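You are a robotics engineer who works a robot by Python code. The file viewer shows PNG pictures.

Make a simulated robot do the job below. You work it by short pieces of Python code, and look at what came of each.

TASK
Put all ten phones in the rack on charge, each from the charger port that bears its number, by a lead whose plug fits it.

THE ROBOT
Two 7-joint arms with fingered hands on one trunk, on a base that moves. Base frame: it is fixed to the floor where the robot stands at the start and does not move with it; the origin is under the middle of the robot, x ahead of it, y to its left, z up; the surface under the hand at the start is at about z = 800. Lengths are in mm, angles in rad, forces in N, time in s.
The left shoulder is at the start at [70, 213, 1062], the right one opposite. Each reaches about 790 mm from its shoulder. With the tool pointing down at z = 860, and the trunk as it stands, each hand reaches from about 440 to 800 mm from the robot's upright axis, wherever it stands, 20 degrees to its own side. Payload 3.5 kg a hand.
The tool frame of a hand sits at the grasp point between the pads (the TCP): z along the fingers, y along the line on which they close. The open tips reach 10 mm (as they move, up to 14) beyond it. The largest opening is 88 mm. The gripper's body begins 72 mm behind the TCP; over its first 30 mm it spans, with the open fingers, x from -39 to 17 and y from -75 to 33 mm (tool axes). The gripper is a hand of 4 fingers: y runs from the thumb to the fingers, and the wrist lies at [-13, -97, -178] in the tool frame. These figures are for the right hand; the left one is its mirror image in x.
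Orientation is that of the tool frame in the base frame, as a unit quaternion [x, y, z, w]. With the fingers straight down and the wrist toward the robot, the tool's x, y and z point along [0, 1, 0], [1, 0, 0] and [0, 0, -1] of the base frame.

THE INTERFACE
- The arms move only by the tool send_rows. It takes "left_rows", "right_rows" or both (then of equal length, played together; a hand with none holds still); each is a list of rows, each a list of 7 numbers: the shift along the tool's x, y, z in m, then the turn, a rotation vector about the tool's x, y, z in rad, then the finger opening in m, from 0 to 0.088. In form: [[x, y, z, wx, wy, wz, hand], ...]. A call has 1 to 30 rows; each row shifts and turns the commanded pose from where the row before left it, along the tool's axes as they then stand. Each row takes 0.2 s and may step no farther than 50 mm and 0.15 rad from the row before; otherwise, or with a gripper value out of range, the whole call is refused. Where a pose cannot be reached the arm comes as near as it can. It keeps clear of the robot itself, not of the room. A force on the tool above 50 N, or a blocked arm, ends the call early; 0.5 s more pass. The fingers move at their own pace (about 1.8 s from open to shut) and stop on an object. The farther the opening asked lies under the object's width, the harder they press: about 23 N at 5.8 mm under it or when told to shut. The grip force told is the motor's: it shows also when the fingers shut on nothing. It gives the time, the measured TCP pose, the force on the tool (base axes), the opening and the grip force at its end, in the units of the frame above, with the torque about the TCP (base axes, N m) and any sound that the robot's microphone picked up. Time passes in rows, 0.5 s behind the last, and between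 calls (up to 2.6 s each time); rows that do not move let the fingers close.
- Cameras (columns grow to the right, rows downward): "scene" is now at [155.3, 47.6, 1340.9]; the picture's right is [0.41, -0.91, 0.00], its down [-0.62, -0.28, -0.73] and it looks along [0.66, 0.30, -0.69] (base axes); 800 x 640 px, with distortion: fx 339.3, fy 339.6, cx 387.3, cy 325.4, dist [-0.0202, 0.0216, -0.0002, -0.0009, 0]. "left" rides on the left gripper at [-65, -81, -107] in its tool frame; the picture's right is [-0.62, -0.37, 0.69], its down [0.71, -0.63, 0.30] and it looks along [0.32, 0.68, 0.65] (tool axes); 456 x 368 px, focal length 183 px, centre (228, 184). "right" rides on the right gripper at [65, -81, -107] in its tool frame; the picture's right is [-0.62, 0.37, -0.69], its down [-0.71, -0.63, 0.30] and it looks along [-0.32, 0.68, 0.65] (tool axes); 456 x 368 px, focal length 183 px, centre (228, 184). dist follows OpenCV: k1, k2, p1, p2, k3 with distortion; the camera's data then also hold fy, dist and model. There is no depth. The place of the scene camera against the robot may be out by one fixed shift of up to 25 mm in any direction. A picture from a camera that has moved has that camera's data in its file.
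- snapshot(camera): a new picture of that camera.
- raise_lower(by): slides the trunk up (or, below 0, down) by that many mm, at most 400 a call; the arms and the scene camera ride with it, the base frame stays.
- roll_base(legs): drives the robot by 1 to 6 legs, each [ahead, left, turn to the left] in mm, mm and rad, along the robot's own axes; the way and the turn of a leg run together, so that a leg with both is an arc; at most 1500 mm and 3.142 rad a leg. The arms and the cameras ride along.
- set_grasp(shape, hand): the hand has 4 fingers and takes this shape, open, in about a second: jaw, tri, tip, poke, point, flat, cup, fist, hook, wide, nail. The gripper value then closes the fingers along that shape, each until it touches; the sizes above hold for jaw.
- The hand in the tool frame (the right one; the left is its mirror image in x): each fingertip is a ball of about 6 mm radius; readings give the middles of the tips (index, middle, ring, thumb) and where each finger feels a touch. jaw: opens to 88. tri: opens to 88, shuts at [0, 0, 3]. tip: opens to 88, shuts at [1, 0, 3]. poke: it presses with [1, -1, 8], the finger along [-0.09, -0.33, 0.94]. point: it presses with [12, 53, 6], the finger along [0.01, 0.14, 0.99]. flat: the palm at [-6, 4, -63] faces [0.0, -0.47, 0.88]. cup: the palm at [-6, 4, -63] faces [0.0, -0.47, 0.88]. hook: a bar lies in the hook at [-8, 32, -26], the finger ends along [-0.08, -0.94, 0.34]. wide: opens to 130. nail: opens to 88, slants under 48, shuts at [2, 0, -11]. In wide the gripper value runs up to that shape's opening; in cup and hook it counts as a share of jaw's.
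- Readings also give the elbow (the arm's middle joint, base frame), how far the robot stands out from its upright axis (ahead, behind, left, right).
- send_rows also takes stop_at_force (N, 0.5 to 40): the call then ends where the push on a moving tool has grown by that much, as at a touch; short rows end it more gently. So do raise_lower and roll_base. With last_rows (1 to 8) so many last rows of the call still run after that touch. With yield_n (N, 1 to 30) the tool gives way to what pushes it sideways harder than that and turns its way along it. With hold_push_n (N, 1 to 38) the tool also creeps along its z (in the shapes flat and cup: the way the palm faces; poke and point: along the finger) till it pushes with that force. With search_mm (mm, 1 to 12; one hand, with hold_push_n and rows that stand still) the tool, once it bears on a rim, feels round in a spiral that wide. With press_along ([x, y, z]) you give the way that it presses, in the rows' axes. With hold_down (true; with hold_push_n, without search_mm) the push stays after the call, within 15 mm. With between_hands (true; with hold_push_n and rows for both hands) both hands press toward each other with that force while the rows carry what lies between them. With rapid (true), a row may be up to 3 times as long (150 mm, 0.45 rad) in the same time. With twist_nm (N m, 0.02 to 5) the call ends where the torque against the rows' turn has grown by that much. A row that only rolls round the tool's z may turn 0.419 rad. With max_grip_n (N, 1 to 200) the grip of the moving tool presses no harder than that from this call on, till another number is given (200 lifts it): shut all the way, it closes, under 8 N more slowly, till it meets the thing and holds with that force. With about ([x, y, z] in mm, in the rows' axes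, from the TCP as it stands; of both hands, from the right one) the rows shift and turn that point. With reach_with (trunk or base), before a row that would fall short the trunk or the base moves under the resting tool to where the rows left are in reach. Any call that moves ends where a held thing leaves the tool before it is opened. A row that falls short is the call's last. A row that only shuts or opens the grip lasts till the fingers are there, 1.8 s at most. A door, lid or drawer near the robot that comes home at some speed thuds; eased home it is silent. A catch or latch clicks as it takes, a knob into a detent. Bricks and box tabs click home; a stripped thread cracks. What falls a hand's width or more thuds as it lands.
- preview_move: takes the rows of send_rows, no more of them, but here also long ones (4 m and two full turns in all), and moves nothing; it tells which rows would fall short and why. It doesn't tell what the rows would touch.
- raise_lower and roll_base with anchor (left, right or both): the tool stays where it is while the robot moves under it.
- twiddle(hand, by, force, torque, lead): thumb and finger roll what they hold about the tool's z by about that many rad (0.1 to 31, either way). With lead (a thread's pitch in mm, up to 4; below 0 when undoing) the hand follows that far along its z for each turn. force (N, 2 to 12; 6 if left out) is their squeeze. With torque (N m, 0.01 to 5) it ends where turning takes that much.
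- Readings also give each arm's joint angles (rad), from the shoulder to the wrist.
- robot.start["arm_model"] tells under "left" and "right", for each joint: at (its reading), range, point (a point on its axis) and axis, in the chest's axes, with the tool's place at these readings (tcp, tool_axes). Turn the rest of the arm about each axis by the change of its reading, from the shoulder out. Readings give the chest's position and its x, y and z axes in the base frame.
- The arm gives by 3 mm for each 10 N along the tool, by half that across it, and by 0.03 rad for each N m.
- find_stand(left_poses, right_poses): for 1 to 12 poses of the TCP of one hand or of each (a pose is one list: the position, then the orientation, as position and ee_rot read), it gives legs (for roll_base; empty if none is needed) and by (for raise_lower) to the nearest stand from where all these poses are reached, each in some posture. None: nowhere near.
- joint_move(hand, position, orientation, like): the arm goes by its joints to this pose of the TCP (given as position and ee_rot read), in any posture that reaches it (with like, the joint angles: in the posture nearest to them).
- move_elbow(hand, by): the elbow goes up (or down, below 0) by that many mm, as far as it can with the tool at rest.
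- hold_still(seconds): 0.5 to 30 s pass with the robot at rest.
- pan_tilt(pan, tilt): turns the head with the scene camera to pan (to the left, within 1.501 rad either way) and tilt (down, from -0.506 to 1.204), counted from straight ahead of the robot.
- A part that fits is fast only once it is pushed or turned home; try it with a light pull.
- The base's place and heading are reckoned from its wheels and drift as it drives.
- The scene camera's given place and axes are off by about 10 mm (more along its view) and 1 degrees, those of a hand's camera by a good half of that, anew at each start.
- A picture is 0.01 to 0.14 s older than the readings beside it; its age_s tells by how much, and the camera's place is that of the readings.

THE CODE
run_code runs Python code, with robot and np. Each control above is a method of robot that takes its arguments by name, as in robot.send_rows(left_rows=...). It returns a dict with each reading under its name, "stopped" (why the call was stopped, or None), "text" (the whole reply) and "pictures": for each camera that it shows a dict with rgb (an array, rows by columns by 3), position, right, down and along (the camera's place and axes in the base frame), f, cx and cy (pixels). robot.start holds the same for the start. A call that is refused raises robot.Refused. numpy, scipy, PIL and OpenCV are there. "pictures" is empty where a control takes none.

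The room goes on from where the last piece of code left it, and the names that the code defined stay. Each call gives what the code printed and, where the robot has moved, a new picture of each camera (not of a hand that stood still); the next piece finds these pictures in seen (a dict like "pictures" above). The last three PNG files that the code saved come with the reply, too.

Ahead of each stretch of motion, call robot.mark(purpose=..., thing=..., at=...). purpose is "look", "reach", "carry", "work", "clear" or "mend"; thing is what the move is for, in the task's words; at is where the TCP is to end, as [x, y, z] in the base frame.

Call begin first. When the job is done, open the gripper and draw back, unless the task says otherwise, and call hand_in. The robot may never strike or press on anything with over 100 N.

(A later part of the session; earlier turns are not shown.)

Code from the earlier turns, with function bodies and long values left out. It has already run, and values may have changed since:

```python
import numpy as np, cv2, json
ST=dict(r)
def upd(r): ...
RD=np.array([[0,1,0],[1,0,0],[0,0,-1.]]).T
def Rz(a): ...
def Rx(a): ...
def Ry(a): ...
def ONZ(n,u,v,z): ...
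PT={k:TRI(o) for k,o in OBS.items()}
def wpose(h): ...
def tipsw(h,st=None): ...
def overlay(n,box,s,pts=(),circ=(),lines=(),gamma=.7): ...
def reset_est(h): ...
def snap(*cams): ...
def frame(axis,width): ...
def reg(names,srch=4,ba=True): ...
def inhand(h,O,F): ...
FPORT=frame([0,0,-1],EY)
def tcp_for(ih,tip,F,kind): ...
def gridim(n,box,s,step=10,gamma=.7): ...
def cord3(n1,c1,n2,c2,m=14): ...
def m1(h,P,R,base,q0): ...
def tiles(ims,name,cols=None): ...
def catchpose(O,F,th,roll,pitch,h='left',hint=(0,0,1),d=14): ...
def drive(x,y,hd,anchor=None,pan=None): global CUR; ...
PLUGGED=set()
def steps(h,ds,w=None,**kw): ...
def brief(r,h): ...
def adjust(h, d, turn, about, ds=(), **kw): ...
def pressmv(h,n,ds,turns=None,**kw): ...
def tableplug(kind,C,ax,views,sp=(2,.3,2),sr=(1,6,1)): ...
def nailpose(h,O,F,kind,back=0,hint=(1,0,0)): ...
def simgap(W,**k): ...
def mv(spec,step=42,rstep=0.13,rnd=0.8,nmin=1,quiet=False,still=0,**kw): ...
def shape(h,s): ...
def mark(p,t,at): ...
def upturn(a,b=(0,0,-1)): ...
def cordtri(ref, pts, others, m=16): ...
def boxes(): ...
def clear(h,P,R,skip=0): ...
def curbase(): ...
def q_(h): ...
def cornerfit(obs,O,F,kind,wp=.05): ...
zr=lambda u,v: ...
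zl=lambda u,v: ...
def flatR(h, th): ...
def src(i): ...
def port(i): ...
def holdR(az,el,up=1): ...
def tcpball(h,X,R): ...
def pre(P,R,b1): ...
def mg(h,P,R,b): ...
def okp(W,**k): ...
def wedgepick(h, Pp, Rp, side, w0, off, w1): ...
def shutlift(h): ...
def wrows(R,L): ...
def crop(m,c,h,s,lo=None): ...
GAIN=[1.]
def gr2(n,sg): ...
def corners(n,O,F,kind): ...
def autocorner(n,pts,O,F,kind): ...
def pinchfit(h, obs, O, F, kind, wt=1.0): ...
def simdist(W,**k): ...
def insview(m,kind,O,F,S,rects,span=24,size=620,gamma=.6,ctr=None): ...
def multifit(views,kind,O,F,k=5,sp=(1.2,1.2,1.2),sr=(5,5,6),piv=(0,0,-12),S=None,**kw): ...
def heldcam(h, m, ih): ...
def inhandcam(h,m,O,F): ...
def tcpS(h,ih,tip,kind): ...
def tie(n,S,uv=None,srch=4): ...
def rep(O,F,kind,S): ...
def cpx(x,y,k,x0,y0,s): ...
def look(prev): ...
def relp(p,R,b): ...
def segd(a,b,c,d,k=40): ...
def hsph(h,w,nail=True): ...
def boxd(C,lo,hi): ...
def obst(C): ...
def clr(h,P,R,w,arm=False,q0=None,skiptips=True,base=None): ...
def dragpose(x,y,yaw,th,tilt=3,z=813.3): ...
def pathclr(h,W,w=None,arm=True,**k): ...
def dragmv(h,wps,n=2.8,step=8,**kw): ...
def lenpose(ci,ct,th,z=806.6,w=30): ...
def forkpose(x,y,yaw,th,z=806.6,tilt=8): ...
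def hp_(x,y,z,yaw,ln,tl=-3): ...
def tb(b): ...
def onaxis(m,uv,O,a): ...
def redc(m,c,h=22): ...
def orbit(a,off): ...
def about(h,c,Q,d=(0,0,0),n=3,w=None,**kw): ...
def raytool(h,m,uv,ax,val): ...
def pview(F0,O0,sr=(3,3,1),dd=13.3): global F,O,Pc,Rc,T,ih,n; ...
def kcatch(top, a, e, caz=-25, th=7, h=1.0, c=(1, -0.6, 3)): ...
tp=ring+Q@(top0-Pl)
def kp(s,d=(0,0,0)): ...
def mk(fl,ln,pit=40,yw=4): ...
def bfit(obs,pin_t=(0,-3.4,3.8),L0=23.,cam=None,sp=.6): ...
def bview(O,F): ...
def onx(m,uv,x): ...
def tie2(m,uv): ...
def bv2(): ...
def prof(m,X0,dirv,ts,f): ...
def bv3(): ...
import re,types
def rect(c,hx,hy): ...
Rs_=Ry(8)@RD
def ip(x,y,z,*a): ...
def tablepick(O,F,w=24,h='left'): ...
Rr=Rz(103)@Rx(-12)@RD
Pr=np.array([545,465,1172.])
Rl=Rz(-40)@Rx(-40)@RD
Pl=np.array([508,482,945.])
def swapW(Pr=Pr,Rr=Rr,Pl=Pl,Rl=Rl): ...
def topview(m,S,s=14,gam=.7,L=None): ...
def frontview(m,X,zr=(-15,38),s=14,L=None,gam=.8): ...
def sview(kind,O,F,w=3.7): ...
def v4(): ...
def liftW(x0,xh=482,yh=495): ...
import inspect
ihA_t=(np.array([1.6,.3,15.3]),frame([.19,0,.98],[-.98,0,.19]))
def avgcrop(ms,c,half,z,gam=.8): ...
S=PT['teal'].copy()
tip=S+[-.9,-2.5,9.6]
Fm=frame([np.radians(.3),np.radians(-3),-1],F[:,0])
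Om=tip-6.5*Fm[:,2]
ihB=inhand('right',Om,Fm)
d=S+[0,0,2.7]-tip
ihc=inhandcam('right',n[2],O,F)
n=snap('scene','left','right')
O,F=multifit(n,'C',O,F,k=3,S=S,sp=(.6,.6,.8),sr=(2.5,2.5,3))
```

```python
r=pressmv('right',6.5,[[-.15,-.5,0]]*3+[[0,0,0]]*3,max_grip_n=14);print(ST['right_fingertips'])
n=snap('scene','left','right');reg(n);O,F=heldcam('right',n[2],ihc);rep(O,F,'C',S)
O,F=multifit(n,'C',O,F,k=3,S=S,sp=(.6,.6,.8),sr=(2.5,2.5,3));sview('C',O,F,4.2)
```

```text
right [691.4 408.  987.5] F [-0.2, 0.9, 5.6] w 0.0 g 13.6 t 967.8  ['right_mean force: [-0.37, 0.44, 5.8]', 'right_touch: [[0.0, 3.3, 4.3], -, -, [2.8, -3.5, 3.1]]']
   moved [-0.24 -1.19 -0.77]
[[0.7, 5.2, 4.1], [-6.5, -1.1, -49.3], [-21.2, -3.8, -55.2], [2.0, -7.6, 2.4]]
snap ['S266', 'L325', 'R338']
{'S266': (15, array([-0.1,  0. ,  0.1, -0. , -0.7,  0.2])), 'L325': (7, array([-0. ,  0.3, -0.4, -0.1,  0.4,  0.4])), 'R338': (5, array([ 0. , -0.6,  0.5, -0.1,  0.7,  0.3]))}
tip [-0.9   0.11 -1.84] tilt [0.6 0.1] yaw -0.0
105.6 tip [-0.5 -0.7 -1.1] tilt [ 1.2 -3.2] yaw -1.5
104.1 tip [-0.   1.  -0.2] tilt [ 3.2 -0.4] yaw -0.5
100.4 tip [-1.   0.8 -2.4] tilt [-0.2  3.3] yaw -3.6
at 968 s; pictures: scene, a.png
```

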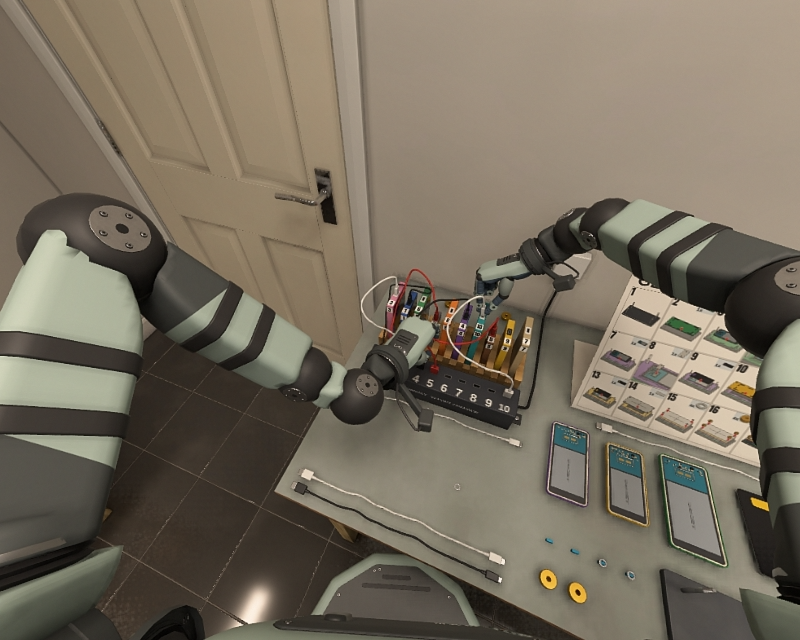

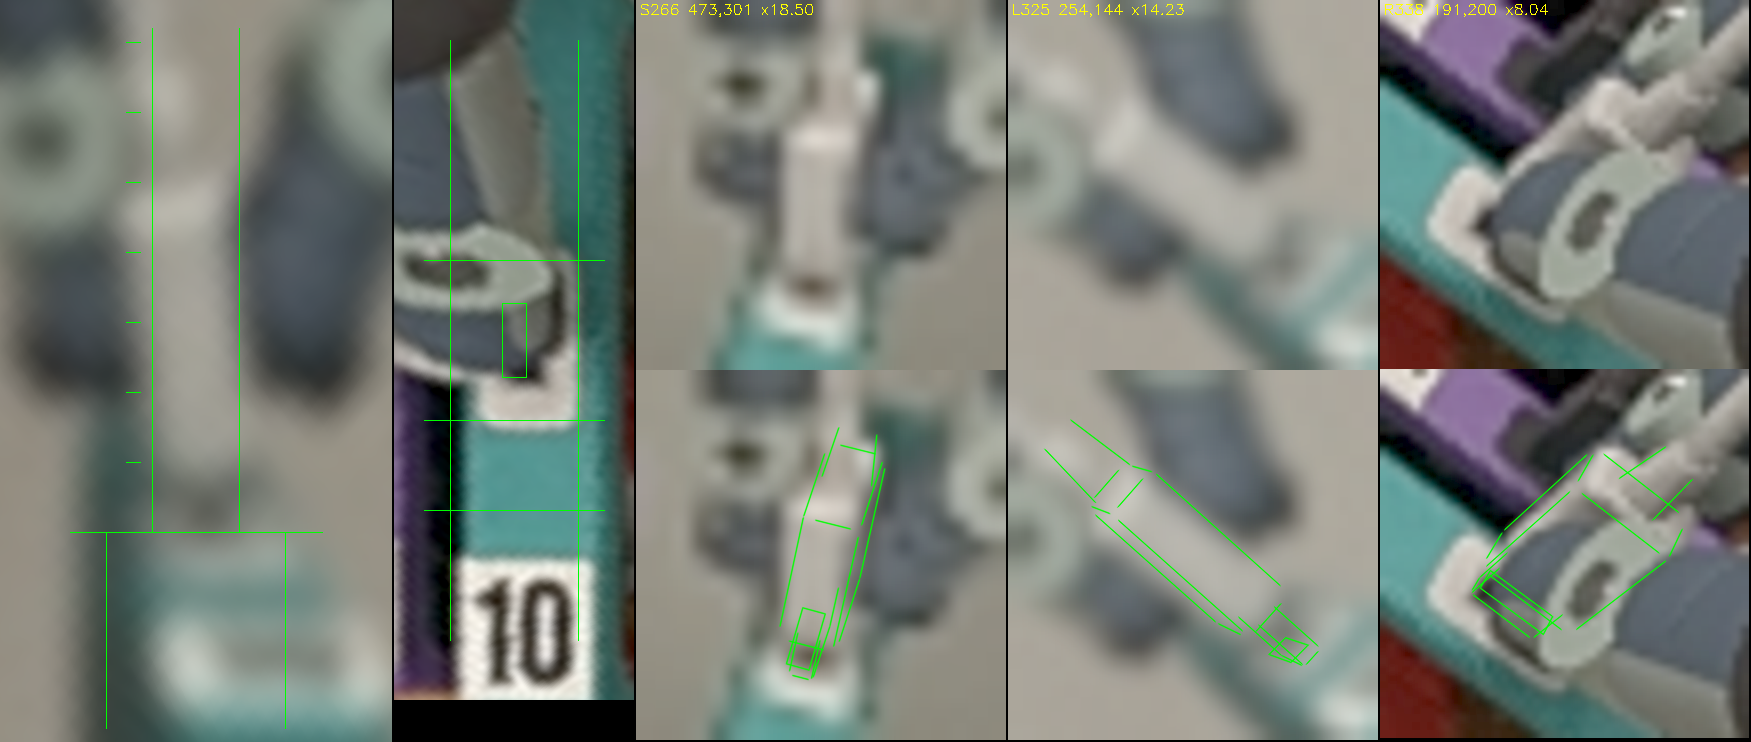

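```python
r=pressmv('right',6.5,[[0,-.75,0]]*3+[[0,0,0]]*3);print(ST['right_fingertips'])
n=snap('scene','left','right');reg(n);O,F=heldcam('right',n[2],ihc);rep(O,F,'C',S)
v4()
```

```text
right [692.1 407.7 986.7] F [-0.5, 0.6, 6.4] w 0.0 g 14.5 t 969.2  ['right_mean force: [-0.77, 1.27, 6.57]', 'right_touch: [[1.8, 2.4, 3.8], -, -, [1.6, -4.3, 1.4]]']
   moved [ 0.67 -0.36 -0.25]
[[0.7, 5.2, 4.1], [-6.5, -1.1, -49.3], [-21.2, -3.8, -55.2], [2.0, -7.6, 2.4]]
snap ['S267', 'L326', 'R339']
{'S267': (15, array([-0.1,  0. ,  0.1, -0. , -0.7,  0.2])), 'L326': (7, array([-0.2,  0.4, -0. , -0.3, -0.1,  0.4])), 'R339': (5, array([-0.7, -0.2, -0.3, -0.2, -0.7,  0.2]))}
tip [-0.87 -1.18 -1.99] tilt [0.7 0.2] yaw 0.0
at 969 s; pictures: scene, a.png
```

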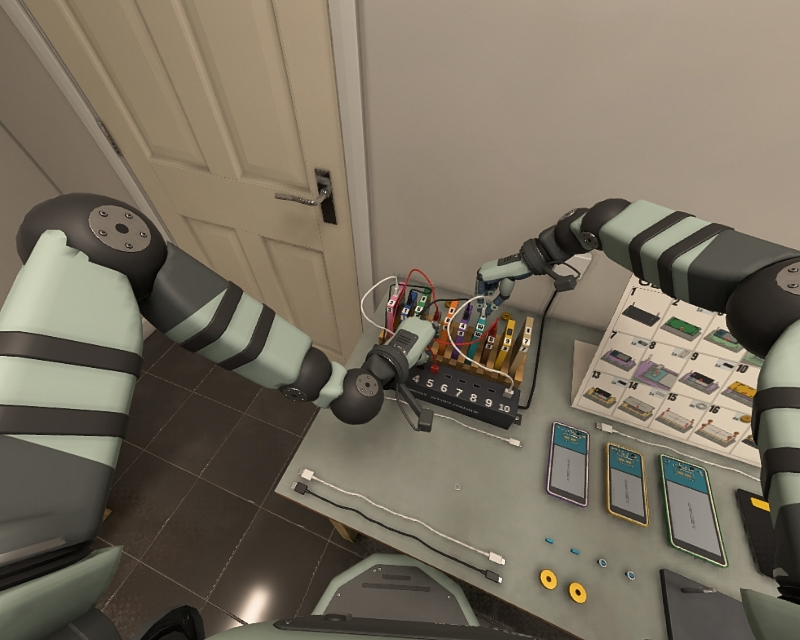

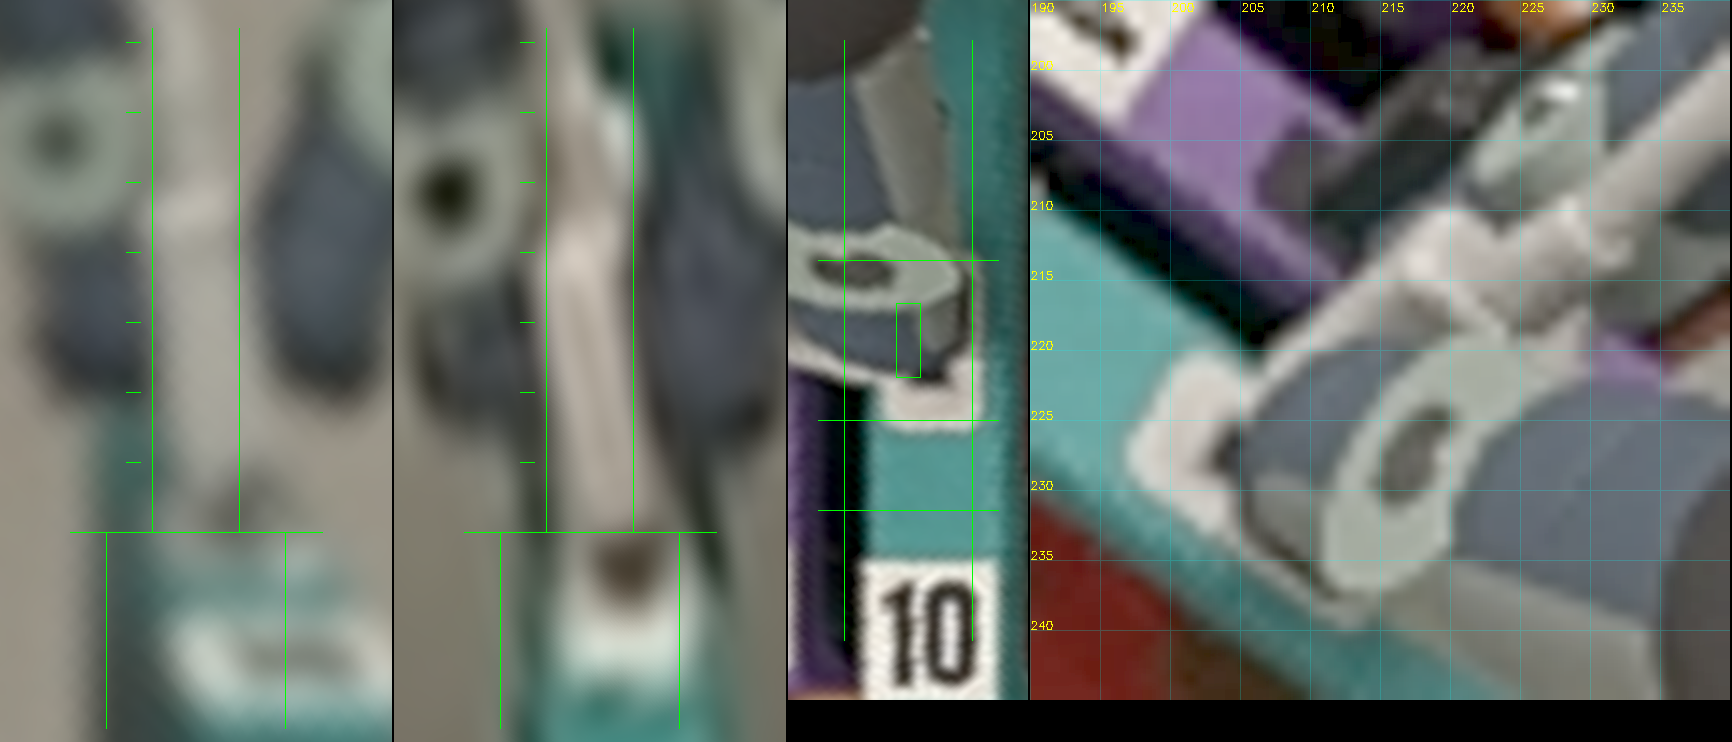

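```python
r=pressmv('right',6.5,[[0,.0,0]]*4+[[0,0,0]]*3,turns=[(2.1,0,0)]*4+[(0,0,0)]*3);print(ST['right_fingertips'])
n=snap('scene','left','right');reg(n);O,F=heldcam('right',n[2],ihc);rep(O,F,'C',S)
v4()
```

```text
right [691.  405.3 986. ] F [-0.9, -0.1, 6.4] w 0.0 g 14.2 t 970.8  ['right_mean force: [-0.27, 0.2, 6.42]', 'right_touch: [[0.8, 3.3, 3.2], -, -, [2.2, -3.8, 3.4]]']
   moved [-0.96 -2.65 -0.9 ]
[[1.0, 5.9, 4.2], [-6.5, -1.1, -49.3], [-21.2, -3.8, -55.2], [2.0, -7.6, 2.4]]
snap ['S268', 'L327', 'R340']
{'S268': (16, array([-0.1,  0. ,  0.1, -0. , -0.6,  0.3])), 'L327': (6, array([-0.1,  0.3, -0. , -0.2,  0. ,  0.3])), 'R340': (6, array([ 0.5, -0.4,  0.4, -0.1,  1.5,  0.5]))}
tip [-0.97  0.98 -2.72] tilt [0.7 8.8] yaw -0.1
at 971 s; pictures: scene, right, a.png
```

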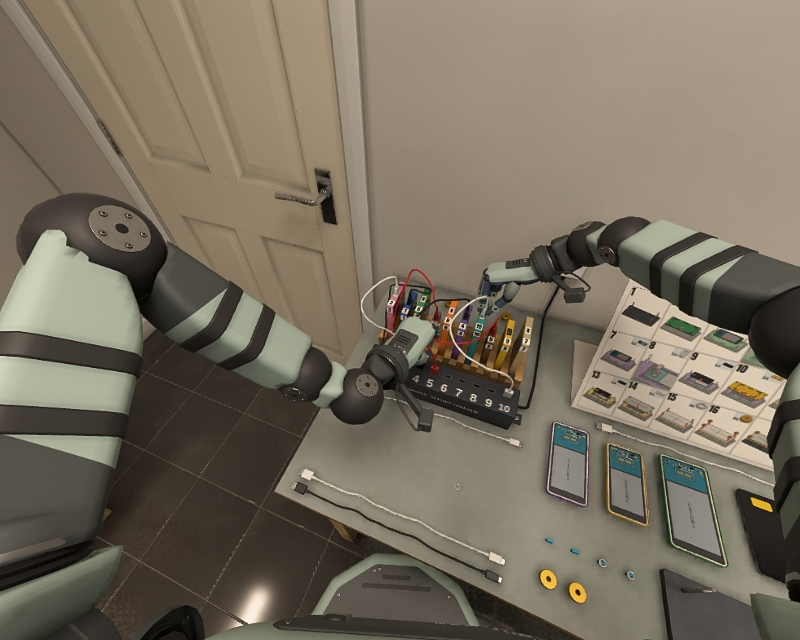

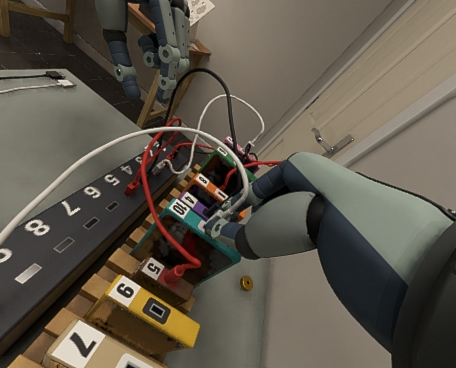

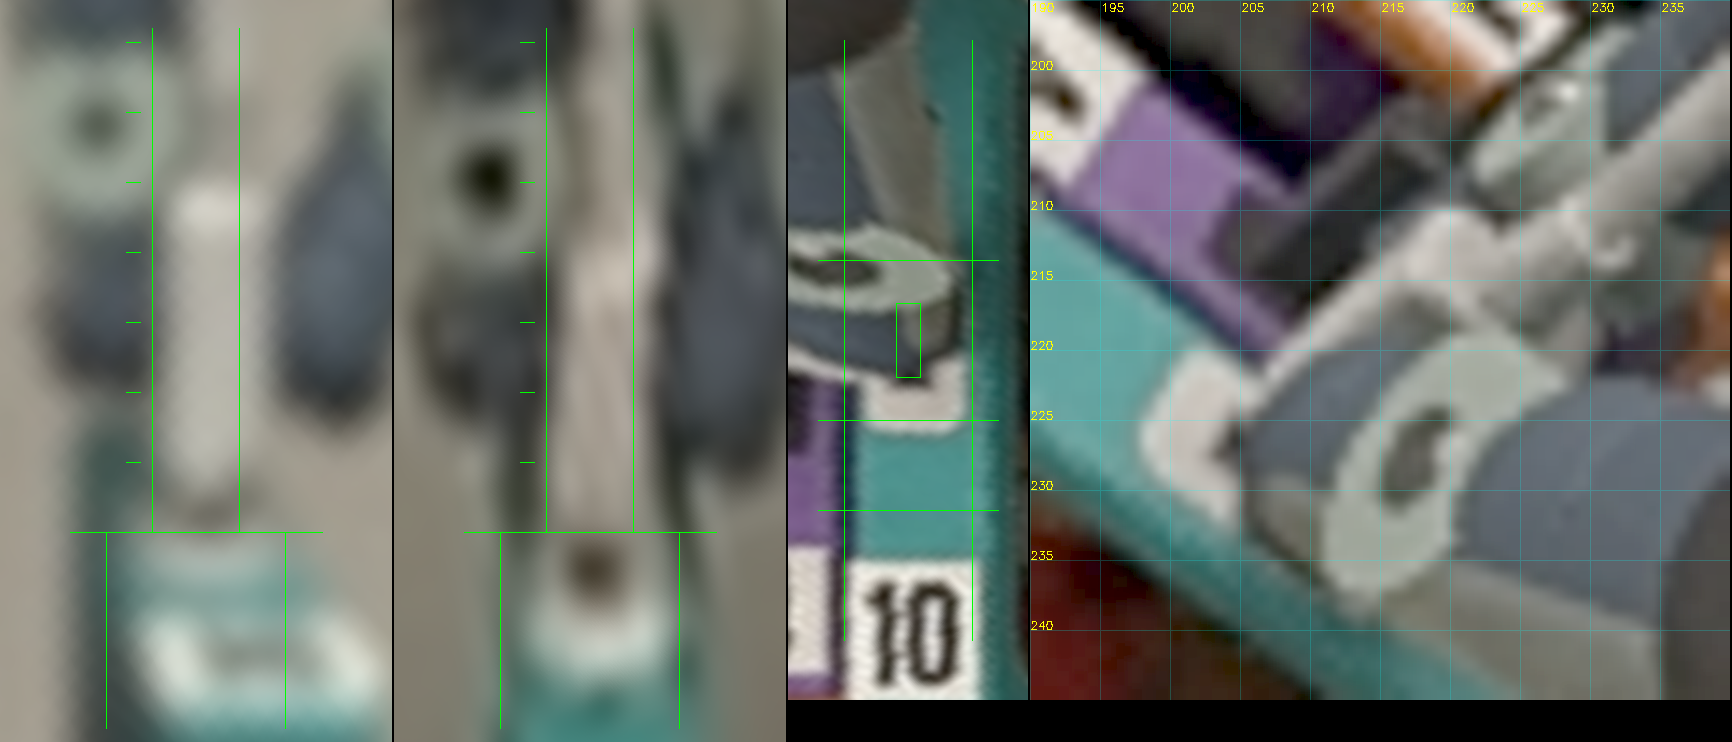

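```python
r=pressmv('right',9,[[0,0,0]]*3,max_grip_n=22);print(ST['right_fingertips'])
t_=np.array(ST['right_fingertips'])
if abs(t_[0,0]-t_[3,0])<4:
    r=pressmv('right',16,[[0,-.2,0]]*3+[[0,0,0]]*4);print(ST['right_fingertips'])
n=snap('scene','left','right');reg(n);v4()
```

```text
right [691.2 406.6 985.3] F [-0.6, 0.5, 7.9] w 0.0 g 22.4 t 971.8  ['right_mean force: [-0.21, 0.28, 7.56]', 'right_touch: [[0.3, 3.0, 3.4], -, -, [2.5, -4.4, 3.4]]']
   moved [ 0.47  0.72 -0.35]
[[1.6, 5.4, 4.0], [-6.5, -1.1, -49.3], [-21.2, -3.8, -55.2], [2.0, -7.6, 2.4]]
right [691.1 405.6 980. ] F [0.1, 0.3, 15.7] w 0.0 g 22.1 t 973.4  ['right_mean force: [-0.66, 0.37, 13.45]', 'right_touch: [[1.4, 2.7, 3.8], -, -, [1.4, -4.3, 2.7]]', 'heard: snap']
   moved [-0.11 -1.   -5.3 ]
[[1.6, 5.4, 4.0], [-6.5, -1.1, -49.3], [-21.2, -3.8, -55.2], [1.9, -6.4, 2.7]]
snap ['S269', 'L328', 'R341']
{'S269': (15, array([-0.1, -0. ,  0. , -0. , -0.6,  0.2])), 'L328': (6, array([-0.1,  0.3, -0.1, -0.1,  0.2,  0.5])), 'R341': (5, array([ 0.1, -0.7,  0.2,  1. , -0.2,  0. ]))}
at 973 s; pictures: scene, right, a.png
```

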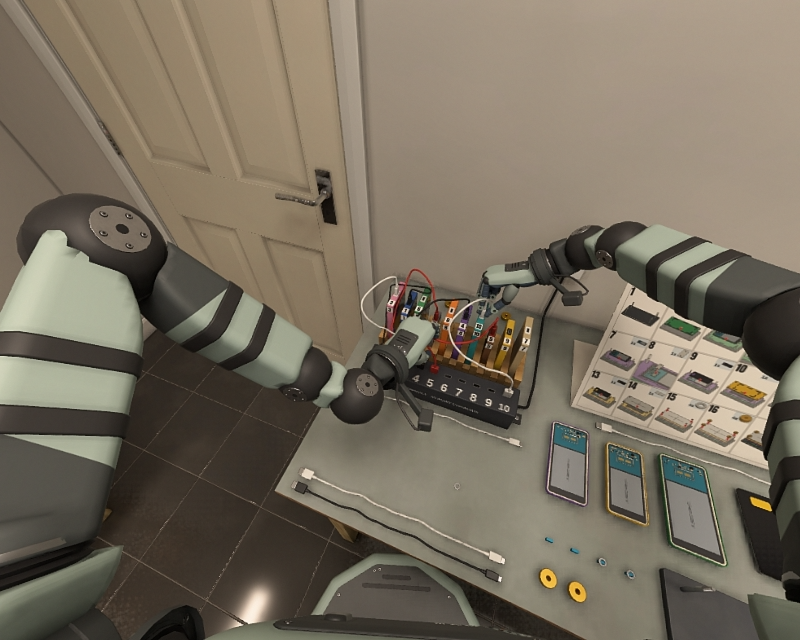

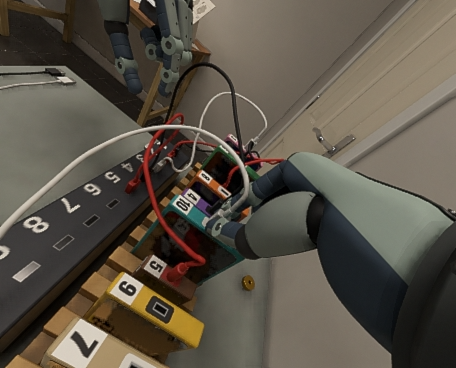

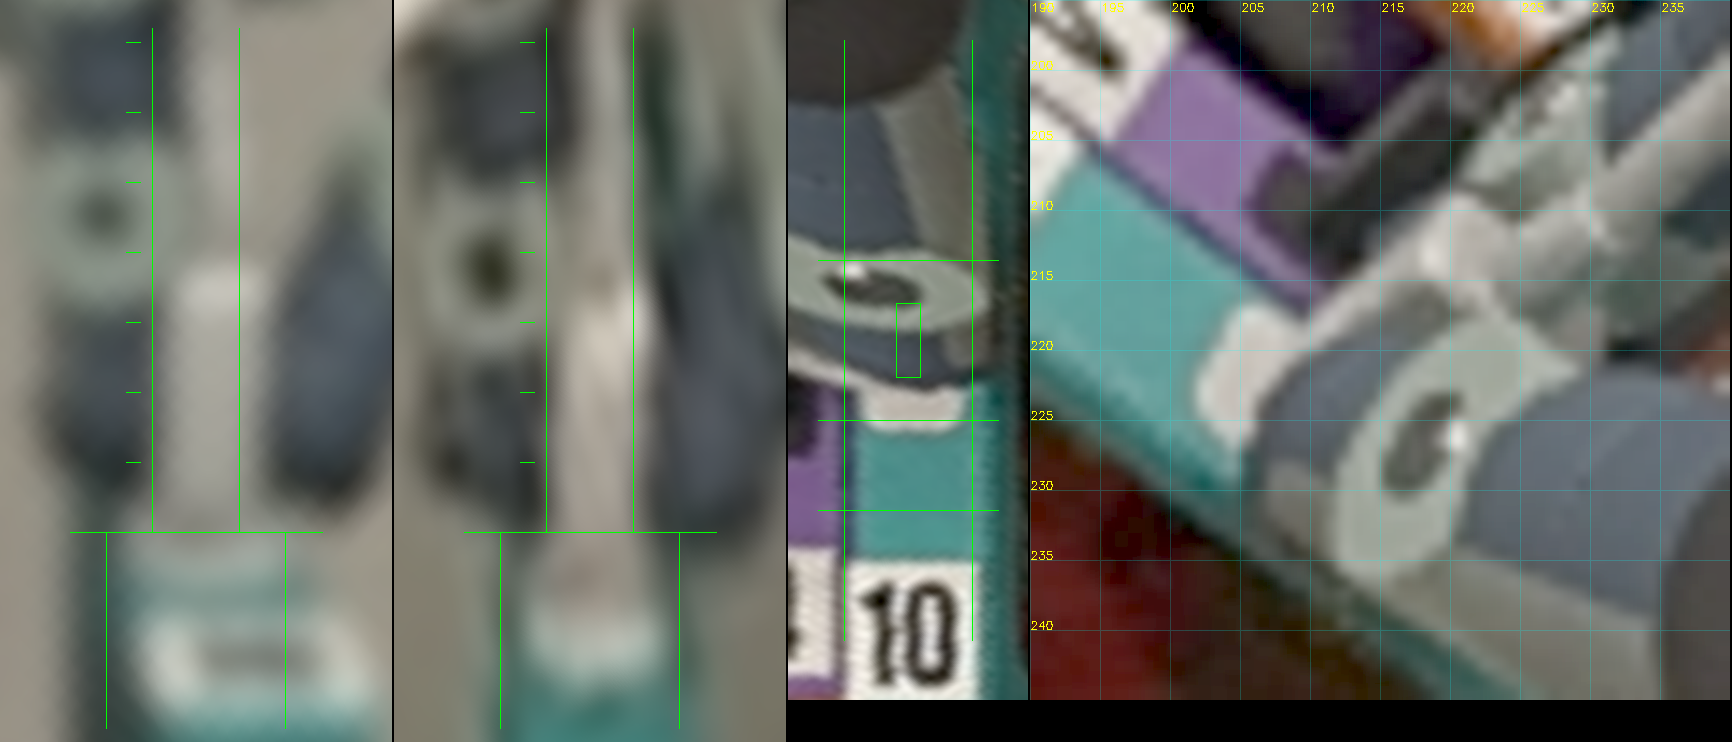

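```python
r=steps('right',[[0,.1,5],[0,.2,3.8],[0,.4,2.4],[.2,.8,1.6],[0,0,0],[0,0,0],[0,0,0]])
n=snap('scene','left','right');reg(n);v4()
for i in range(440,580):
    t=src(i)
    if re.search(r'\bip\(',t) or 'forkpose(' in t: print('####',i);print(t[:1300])
```

```text
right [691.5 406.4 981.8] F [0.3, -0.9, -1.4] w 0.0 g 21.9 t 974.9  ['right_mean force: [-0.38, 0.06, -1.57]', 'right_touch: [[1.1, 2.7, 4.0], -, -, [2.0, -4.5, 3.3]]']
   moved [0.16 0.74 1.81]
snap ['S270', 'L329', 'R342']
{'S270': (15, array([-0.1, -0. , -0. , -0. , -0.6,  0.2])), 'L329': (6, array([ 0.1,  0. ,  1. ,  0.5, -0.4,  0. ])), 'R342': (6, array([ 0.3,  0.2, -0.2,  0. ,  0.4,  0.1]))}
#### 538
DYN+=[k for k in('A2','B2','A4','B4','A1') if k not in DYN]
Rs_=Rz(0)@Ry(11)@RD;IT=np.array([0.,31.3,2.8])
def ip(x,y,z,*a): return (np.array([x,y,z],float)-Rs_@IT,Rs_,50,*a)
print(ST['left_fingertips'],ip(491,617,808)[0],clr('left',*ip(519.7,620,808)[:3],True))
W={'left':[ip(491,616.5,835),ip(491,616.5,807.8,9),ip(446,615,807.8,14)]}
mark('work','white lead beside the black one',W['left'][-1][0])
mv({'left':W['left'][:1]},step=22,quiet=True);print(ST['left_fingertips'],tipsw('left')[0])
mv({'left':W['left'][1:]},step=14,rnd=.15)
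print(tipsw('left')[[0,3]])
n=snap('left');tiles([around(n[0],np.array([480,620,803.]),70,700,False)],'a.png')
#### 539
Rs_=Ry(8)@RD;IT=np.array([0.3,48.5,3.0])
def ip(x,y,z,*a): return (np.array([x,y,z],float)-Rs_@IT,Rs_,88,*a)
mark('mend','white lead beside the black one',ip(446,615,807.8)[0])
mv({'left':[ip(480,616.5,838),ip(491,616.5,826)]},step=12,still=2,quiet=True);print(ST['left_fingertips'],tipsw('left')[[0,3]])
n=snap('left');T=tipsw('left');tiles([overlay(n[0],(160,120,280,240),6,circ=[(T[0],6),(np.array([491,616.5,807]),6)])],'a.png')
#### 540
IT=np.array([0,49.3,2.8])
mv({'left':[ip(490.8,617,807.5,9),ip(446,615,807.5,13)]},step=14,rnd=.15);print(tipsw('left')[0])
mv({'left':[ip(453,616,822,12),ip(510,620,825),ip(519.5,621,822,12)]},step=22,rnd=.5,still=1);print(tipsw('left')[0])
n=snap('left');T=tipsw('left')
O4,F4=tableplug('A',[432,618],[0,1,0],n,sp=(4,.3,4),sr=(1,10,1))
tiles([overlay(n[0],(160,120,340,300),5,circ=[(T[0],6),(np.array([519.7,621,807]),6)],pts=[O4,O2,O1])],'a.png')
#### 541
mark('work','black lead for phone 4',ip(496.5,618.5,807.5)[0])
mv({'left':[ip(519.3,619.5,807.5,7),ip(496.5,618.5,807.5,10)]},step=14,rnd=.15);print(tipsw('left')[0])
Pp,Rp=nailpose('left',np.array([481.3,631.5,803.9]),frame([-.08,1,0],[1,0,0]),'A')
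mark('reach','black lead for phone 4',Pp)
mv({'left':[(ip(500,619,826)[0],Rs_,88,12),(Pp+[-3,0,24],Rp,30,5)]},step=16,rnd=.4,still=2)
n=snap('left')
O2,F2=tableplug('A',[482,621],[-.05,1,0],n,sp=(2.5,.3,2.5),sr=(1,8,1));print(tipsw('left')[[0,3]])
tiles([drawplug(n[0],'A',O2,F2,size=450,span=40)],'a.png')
at 975 s; pictures: scene, a.png
```

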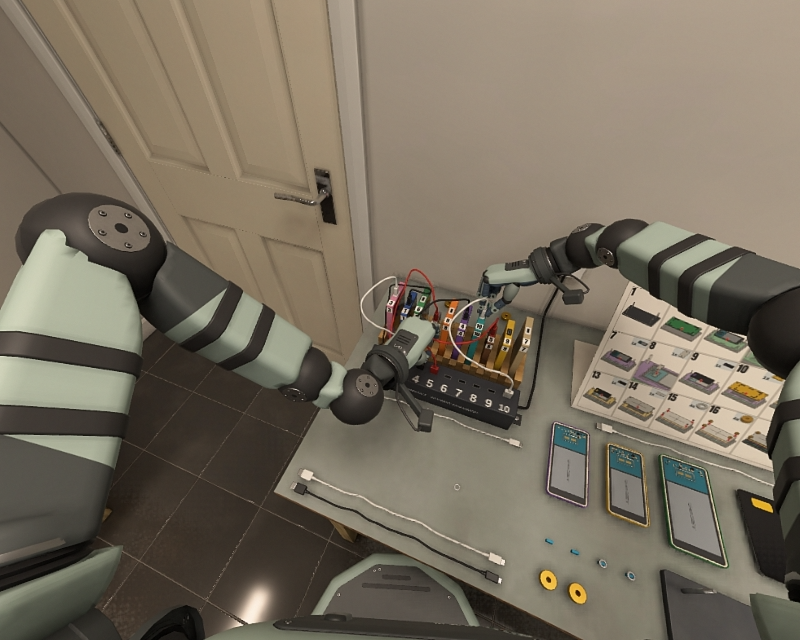

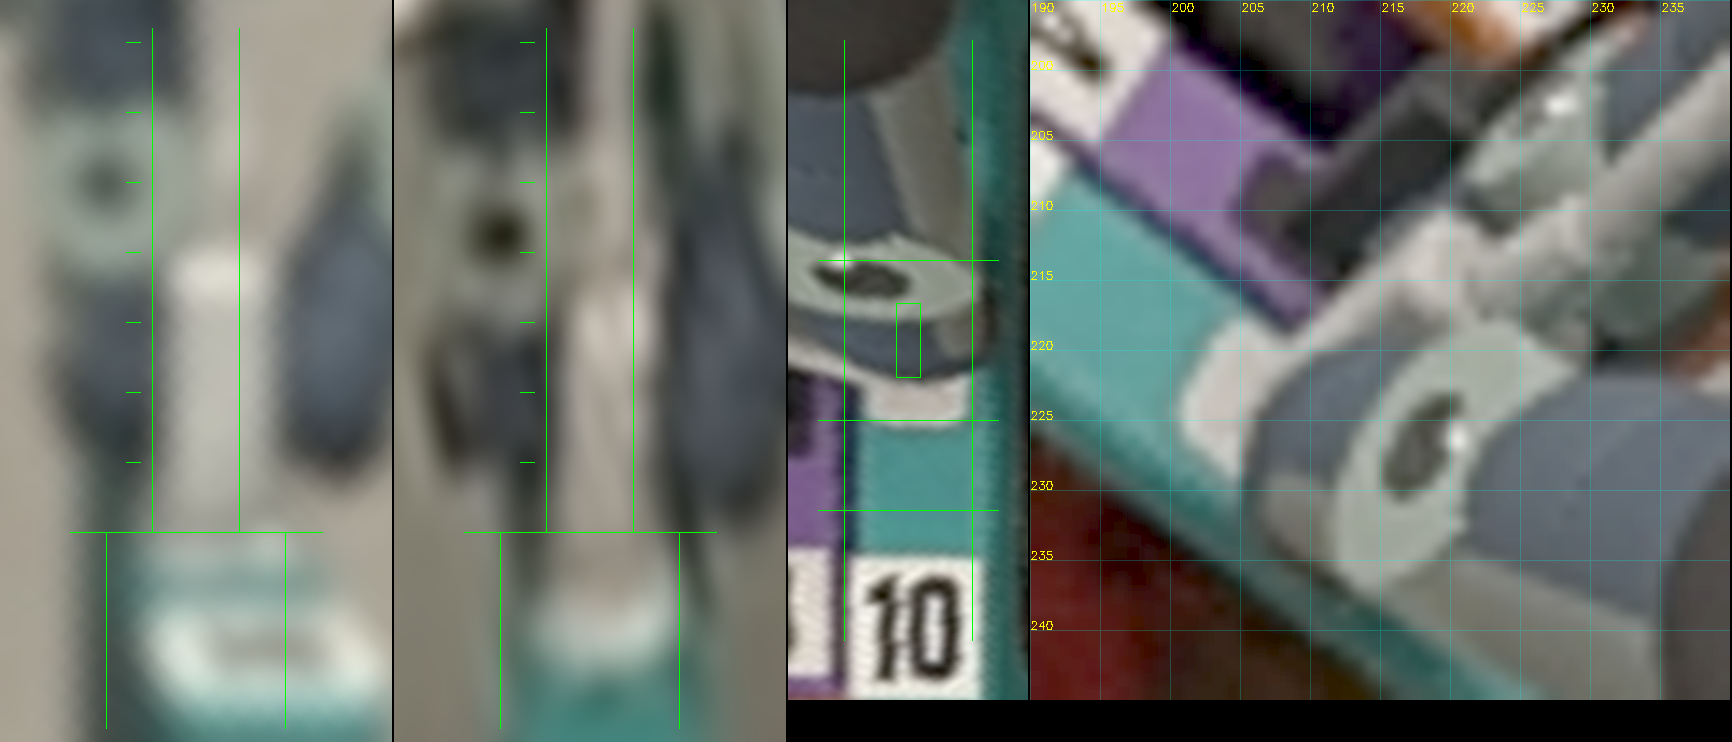

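```python
PLUGGED.add('teal');b=curbase();print(b)
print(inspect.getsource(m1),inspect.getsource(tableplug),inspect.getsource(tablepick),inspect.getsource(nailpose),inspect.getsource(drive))
O7,F7=tableplug('A',[328,618],[0,1,0],[n[0]]);O8,F8=tableplug('A',[303,618],[0,1,0],[n[0]])
print(ONZ(n[0],(275.5,491),800),ONZ(n[0],(362,543),800))
Rs_=Ry(-4)@RD;TT=np.array([0,-49.5,2.])
def tp(x,y,z,*a): return (np.array([x,y,z],float)-Rs_@TT,Rs_,88,*a)
for dz in(0,50,80):
    bb=list(b);bb[2]+=dz
    print(dz,[m1('left',p,R_,bb,q_('left')) for p,R_ in[tp(317,615,807.5)[:2],tp(317,615,835)[:2],tp(288,615,807.5)[:2],tp(288,615,826)[:2],(np.array([320,618,797.]),RD),(np.array([320,618,830.]),RD),(np.array([326,618,850.]),RD),(np.array([365,600,890.]),RD),(np.array([400,560,950.]),Rz(-10)@Rx(15)@RD)]])
tiles([gridim(n[0],(260,440,380,560),7,10)],'a.png')
```

```text
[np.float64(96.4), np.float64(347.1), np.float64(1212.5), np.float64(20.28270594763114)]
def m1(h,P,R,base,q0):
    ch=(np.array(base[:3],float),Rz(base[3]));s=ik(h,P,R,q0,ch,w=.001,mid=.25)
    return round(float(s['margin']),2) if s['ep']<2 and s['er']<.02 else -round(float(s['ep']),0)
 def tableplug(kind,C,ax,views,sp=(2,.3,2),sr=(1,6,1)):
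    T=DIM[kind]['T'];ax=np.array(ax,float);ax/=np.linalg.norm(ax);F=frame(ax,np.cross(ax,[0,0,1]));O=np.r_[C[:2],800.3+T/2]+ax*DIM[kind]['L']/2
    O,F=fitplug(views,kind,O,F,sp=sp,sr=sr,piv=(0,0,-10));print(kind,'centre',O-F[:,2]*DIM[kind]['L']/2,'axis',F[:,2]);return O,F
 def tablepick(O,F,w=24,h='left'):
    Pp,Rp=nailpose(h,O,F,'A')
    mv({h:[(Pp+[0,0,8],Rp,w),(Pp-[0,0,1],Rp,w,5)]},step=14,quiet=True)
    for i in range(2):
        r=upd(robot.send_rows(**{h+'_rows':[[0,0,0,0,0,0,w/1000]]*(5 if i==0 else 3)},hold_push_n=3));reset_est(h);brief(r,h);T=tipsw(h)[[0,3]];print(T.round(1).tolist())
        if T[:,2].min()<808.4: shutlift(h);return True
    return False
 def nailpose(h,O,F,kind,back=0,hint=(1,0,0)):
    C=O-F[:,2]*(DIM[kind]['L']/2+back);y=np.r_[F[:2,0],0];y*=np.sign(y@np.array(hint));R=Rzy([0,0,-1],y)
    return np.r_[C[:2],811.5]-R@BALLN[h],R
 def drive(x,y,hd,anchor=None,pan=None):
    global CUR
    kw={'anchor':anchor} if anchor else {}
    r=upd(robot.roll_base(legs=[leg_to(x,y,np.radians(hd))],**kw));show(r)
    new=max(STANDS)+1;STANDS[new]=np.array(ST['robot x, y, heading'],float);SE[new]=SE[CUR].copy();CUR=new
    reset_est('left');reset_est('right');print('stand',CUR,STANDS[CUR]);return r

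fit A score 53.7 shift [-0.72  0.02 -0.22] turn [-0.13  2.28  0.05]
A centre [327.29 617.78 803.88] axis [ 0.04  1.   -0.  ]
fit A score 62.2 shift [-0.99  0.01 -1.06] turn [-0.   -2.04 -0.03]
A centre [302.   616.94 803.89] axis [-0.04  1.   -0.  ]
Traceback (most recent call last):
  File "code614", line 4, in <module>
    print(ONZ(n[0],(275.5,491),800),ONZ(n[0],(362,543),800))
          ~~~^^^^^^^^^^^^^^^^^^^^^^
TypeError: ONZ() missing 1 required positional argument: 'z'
at 975 s; pictures: none, as the robot has not moved
```

```python
print(ONZ(n[0],275.5,491,800),ONZ(n[0],362,543,800))
Rs_=Ry(-4)@RD;TT=np.array([0,-49.5,2.])
def tp(x,y,z,*a): return (np.array([x,y,z],float)-Rs_@TT,Rs_,88,*a)
for dz in(0,50,80):
    bb=list(b);bb[2]+=dz
    print(dz,[m1('left',p,R_,bb,q_('left')) for p,R_ in[tp(317,615,807.5)[:2],tp(317,615,835)[:2],tp(288,615,807.5)[:2],tp(288,615,826)[:2],(np.array([320,618,797.]),RD),(np.array([320,618,830.]),RD),(np.array([326,618,850.]),RD),(np.array([365,600,890.]),RD),(np.array([400,560,950.]),Rz(-10)@Rx(15)@RD)]])
tiles([gridim(n[0],(260,440,380,560),7,10)],'a.png')
```

```text
[281.59 660.18 800.  ] [270.56 478.46 800.  ]
0 [0.22, 0.13, 0.15, 0.09, 0.18, 0.07, 0.02, 0.0, -4.0]
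50 [0.39, 0.29, 0.33, 0.27, 0.36, 0.24, 0.18, 0.12, 0.07]
80 [0.5, 0.4, 0.45, 0.38, 0.47, 0.35, 0.28, 0.21, 0.15]
at 975 s; pictures: a.png
```

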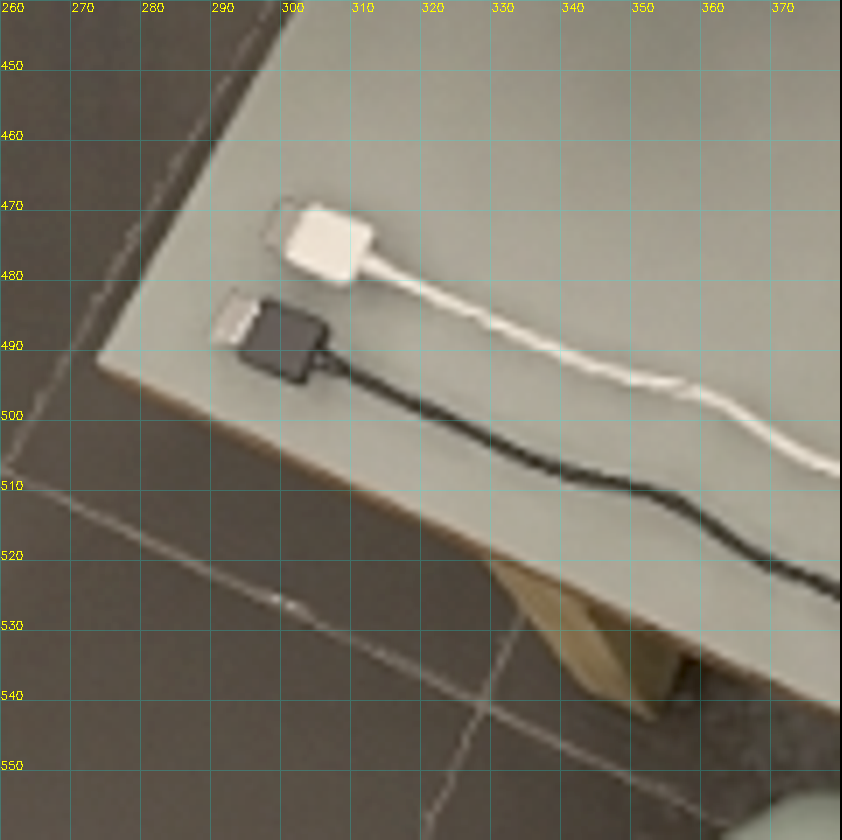

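```python
tiles([gridim(n[1],(215,110,456,200),4,10),gridim(n[2],(0,110,260,300),3,20),gridim(n[0],(440,280,530,405),5,10)],'a.png')
bb=list(b);bb[2]+=60
for nm in('yellow','beige','orange','green'):
    Pt,Rt=tcpS('right',ihB,PT[nm]+[0,0,-6],'C');print(nm,m1('right',Pt,Rx(8)@Rt,bb,q_('right')),m1('right',Pt,Rt,bb,q_('right')),m1('right',Pt,Rx(8)@Rt,b,q_('right')))
for i in(9,8,7,6):
    Pt,Rt=tcp_for(ihA_t,port(i)+[0,0,-9],FPORT,'A');print(i,m1('left',Pt,Rt,bb,q_('left')),m1('left',Pt,Rt,b,q_('left')))
Pk,Rk=catchpose(np.array([453,447,864.]),frame([0,0,-1],Rz(-28)@[1,0,0]),14,0,0,'right',Rz(62)@[1,0,0],13)
print(m1('right',Pk,Rk,bb,q_('right')),m1('right',Pk+Rk@[-44,0,-30],Rk,bb,q_('right')),m1('right',Pr,Rr,bb,q_('right')),m1('left',Pl,Rl,bb,q_('left')),[m1('left',w[0],w[1],bb,q_('left')) for w in liftW(400)])
```

```text
yellow 0.89 0.86 0.97
beige 0.94 0.92 0.96
orange 0.72 0.65 0.76
green 0.54 0.43 0.61
9 0.31 0.3
8 0.39 0.38
7 0.47 0.46
6 0.54 0.53
0.47 0.51 0.57 0.81 [0.26, 0.14, 0.21, 0.23, 0.27]
at 975 s; pictures: a.png
```

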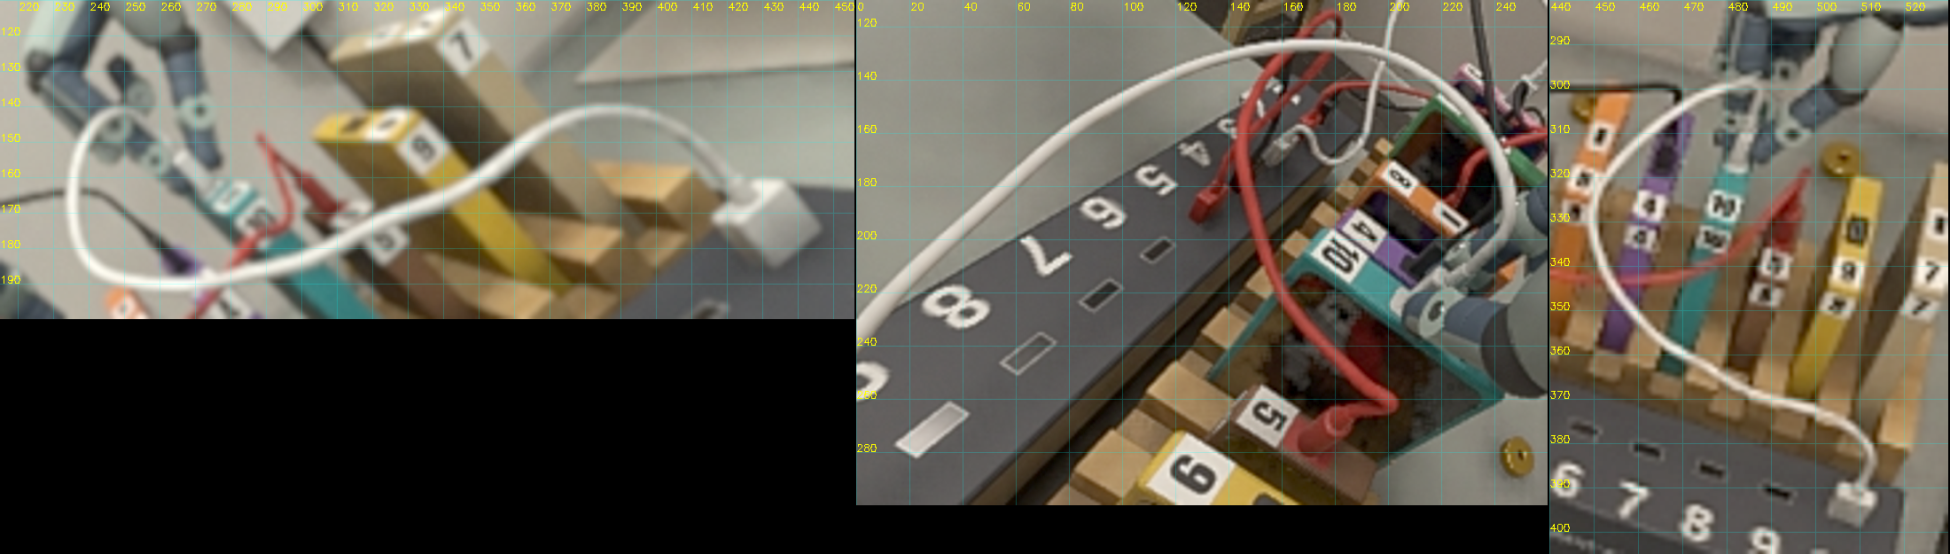

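```python
cS=[(511.5,390),(512.5,383),(509,376.5),(500,372),(487,368.5),(473,361),(460,351),(452,339),(450,327),(454,316),(464,307),(476,300.5),(485,298.5),(486,304),(483,311)]
cL=[(424,163),(415,151),(402,143),(386,140.5),(370,145),(352,159),(330,170),(305,182),(280,188),(262,190),(243,186),(235,172),(236,156),(242,145),(250,142),(258,146),(266,156)]
c=cord3(n[0],cS,n[1],cL,16);print(c.round(0))
```

```text
[[ 601.  312.  885.    0.    0.]
 [ 597.  322.  925.    0.   41.]
 [ 594.  340.  941.    0.   65.]
 [ 589.  359.  946.    0.   85.]
 [ 585.  377.  952.    0.  105.]
 [ 585.  396.  958.    0.  124.]
 [ 587.  413.  965.    0.  143.]
 [ 590.  430.  975.    0.  162.]
 [ 599.  444.  984.    0.  181.]
 [ 613.  453.  993.    0.  200.]
 [ 644.  456.  986.    0.  232.]
 [ 645.  448. 1012.    0.  259.]
 [ 657.  436. 1019.    0.  277.]
 [ 673.  423. 1022.    0.  299.]
 [ 684.  408. 1015.    0.  318.]
 [ 664.  408. 1007.    0.  340.]]
at 975 s; pictures: none, as the robot has not moved
```

```python
mark('clear','phone plug in phone 10',[625,300,1065])
r=steps('right',[[0,0,-1.3],[0,0,0],[0,0,0]],w=15)
P,R=wpose('right')
mv({'right':[(P-20*R[:,2]+[1,0,0],R,16,11),(P-36*R[:,2]+[8,0,0],R,20,16)]},step=16)
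r=upd(robot.raise_lower(by=60));reset_est('left');reset_est('right');b=curbase();print(b,wpose('left')[0],wpose('right')[0])
P2,R2=wpose('left')
W={'right':[(np.array([680,335,1080.]),Rz(70)@RD,22),(np.array([615,290,1065.]),Rz(38)@RD,24)],
   'left':[(np.array([490,520,1010.]),Ry(-22)@RD,40),(np.array([410,590,900.]),Rs_,70),tp(316.6,615,842)]}
simgap(W,step=32)
if okp(W,step=32):
    mark('reach','white lead beside the black one',tp(316.6,615,807.5)[0])
    r=mv(W,step=32);shape('left','nail')
    n=snap('scene','left','right');reg(n);print(ST['left_fingertips'],tipsw('left')[[0,3]])
    O7,F7=tableplug('A',[327.3,617.8],[0,1,0],[n[1]]);O8,F8=tableplug('A',[302,617],[0,1,0],[n[1]])
    T=tipsw('left');tiles([overlay(n[1],(170,180,330,340),5,circ=[(T[3],6),(np.array([316.6,615,807.5]),6)],pts=[O7,O8])],'a.png')
```

```text
right [691.2 406.4 982.2] F [0.6, 0.9, 0.1] w 14.3 g 0.2 t 976.0  ['right_mean force: [0.02, -0.3, -0.31]']
   moved [ 0.17 -0.29  0.67]
right [ 708.2  400.7 1016.9] F [-0.5, 0.5, 0.1] w 18.1 g 0.1 t 977.2  []
   err [0.4 1.7 0.7] [-0.2 -0.   0.1] q [1.8, 0.5, 1.0, 0.9, 0.4, -1.1, -1.7]
[np.float64(96.3), np.float64(346.9), np.float64(1273.3), np.float64(20.28270594763114)] [ 565.15  471.43 1054.6 ] [ 708.7   400.79 1075.3 ]
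gaps [125, 151, 179, 207, 236, 260, 283, 306, 318, 334, 352, 362]
right [ 614.5  290.1 1066. ] F [1.2, 1.0, 1.4] w 21.5 g 0.1 t 982.0  []
   err [-0.8  0.2  1.5] [ 0.2 -0.1  0.2] q [2.2, 1.1, 0.9, 2.2, 0.9, 0.2, -0.9]
left [365.8 615.4 847.9] F [0.5, 0.3, -1.3] w 85.4 g 0.1 t 982.0  []
   err [-0.1  0.5  0.6] [ 0.1 -0.1 -0.2] q [1.4, 0.9, 0.6, 2.2, -0.5, 0.9, -1.7]
snap ['S271', 'L330', 'R343']
{'S271': (16, array([-0.1,  0. ,  0. , -0. , -0.7, -0.1])), 'L330': (2, array([ 0.2, -0.9, -0.1,  0.7, -0.3, -1.4])), 'R343': (11, array([-0.2,  0.1, -0.2,  0. , -0.5, -0.3]))}
[[0.0, 48.1, 2.0], [6.8, -3.8, -39.5], [21.4, -6.7, -46.3], [0.0, -49.6, 1.1]] [[413.55 615.15 849.17]
 [316.05 615.79 842.95]]
fit A score 87.6 shift [ 0.56 -0.02  2.32] turn [ 0.12 -1.98 -0.11]
A centre [327.86 620.12 803.92] axis [-0.03  1.    0.  ]
fit A score 140.9 shift [ 0.24 -0.    1.8 ] turn [ 0.12 -1.46 -0.01]
A centre [302.24 618.8  803.9 ] axis [-0.03  1.    0.  ]
at 983 s; pictures: scene, right, left, a.png
```

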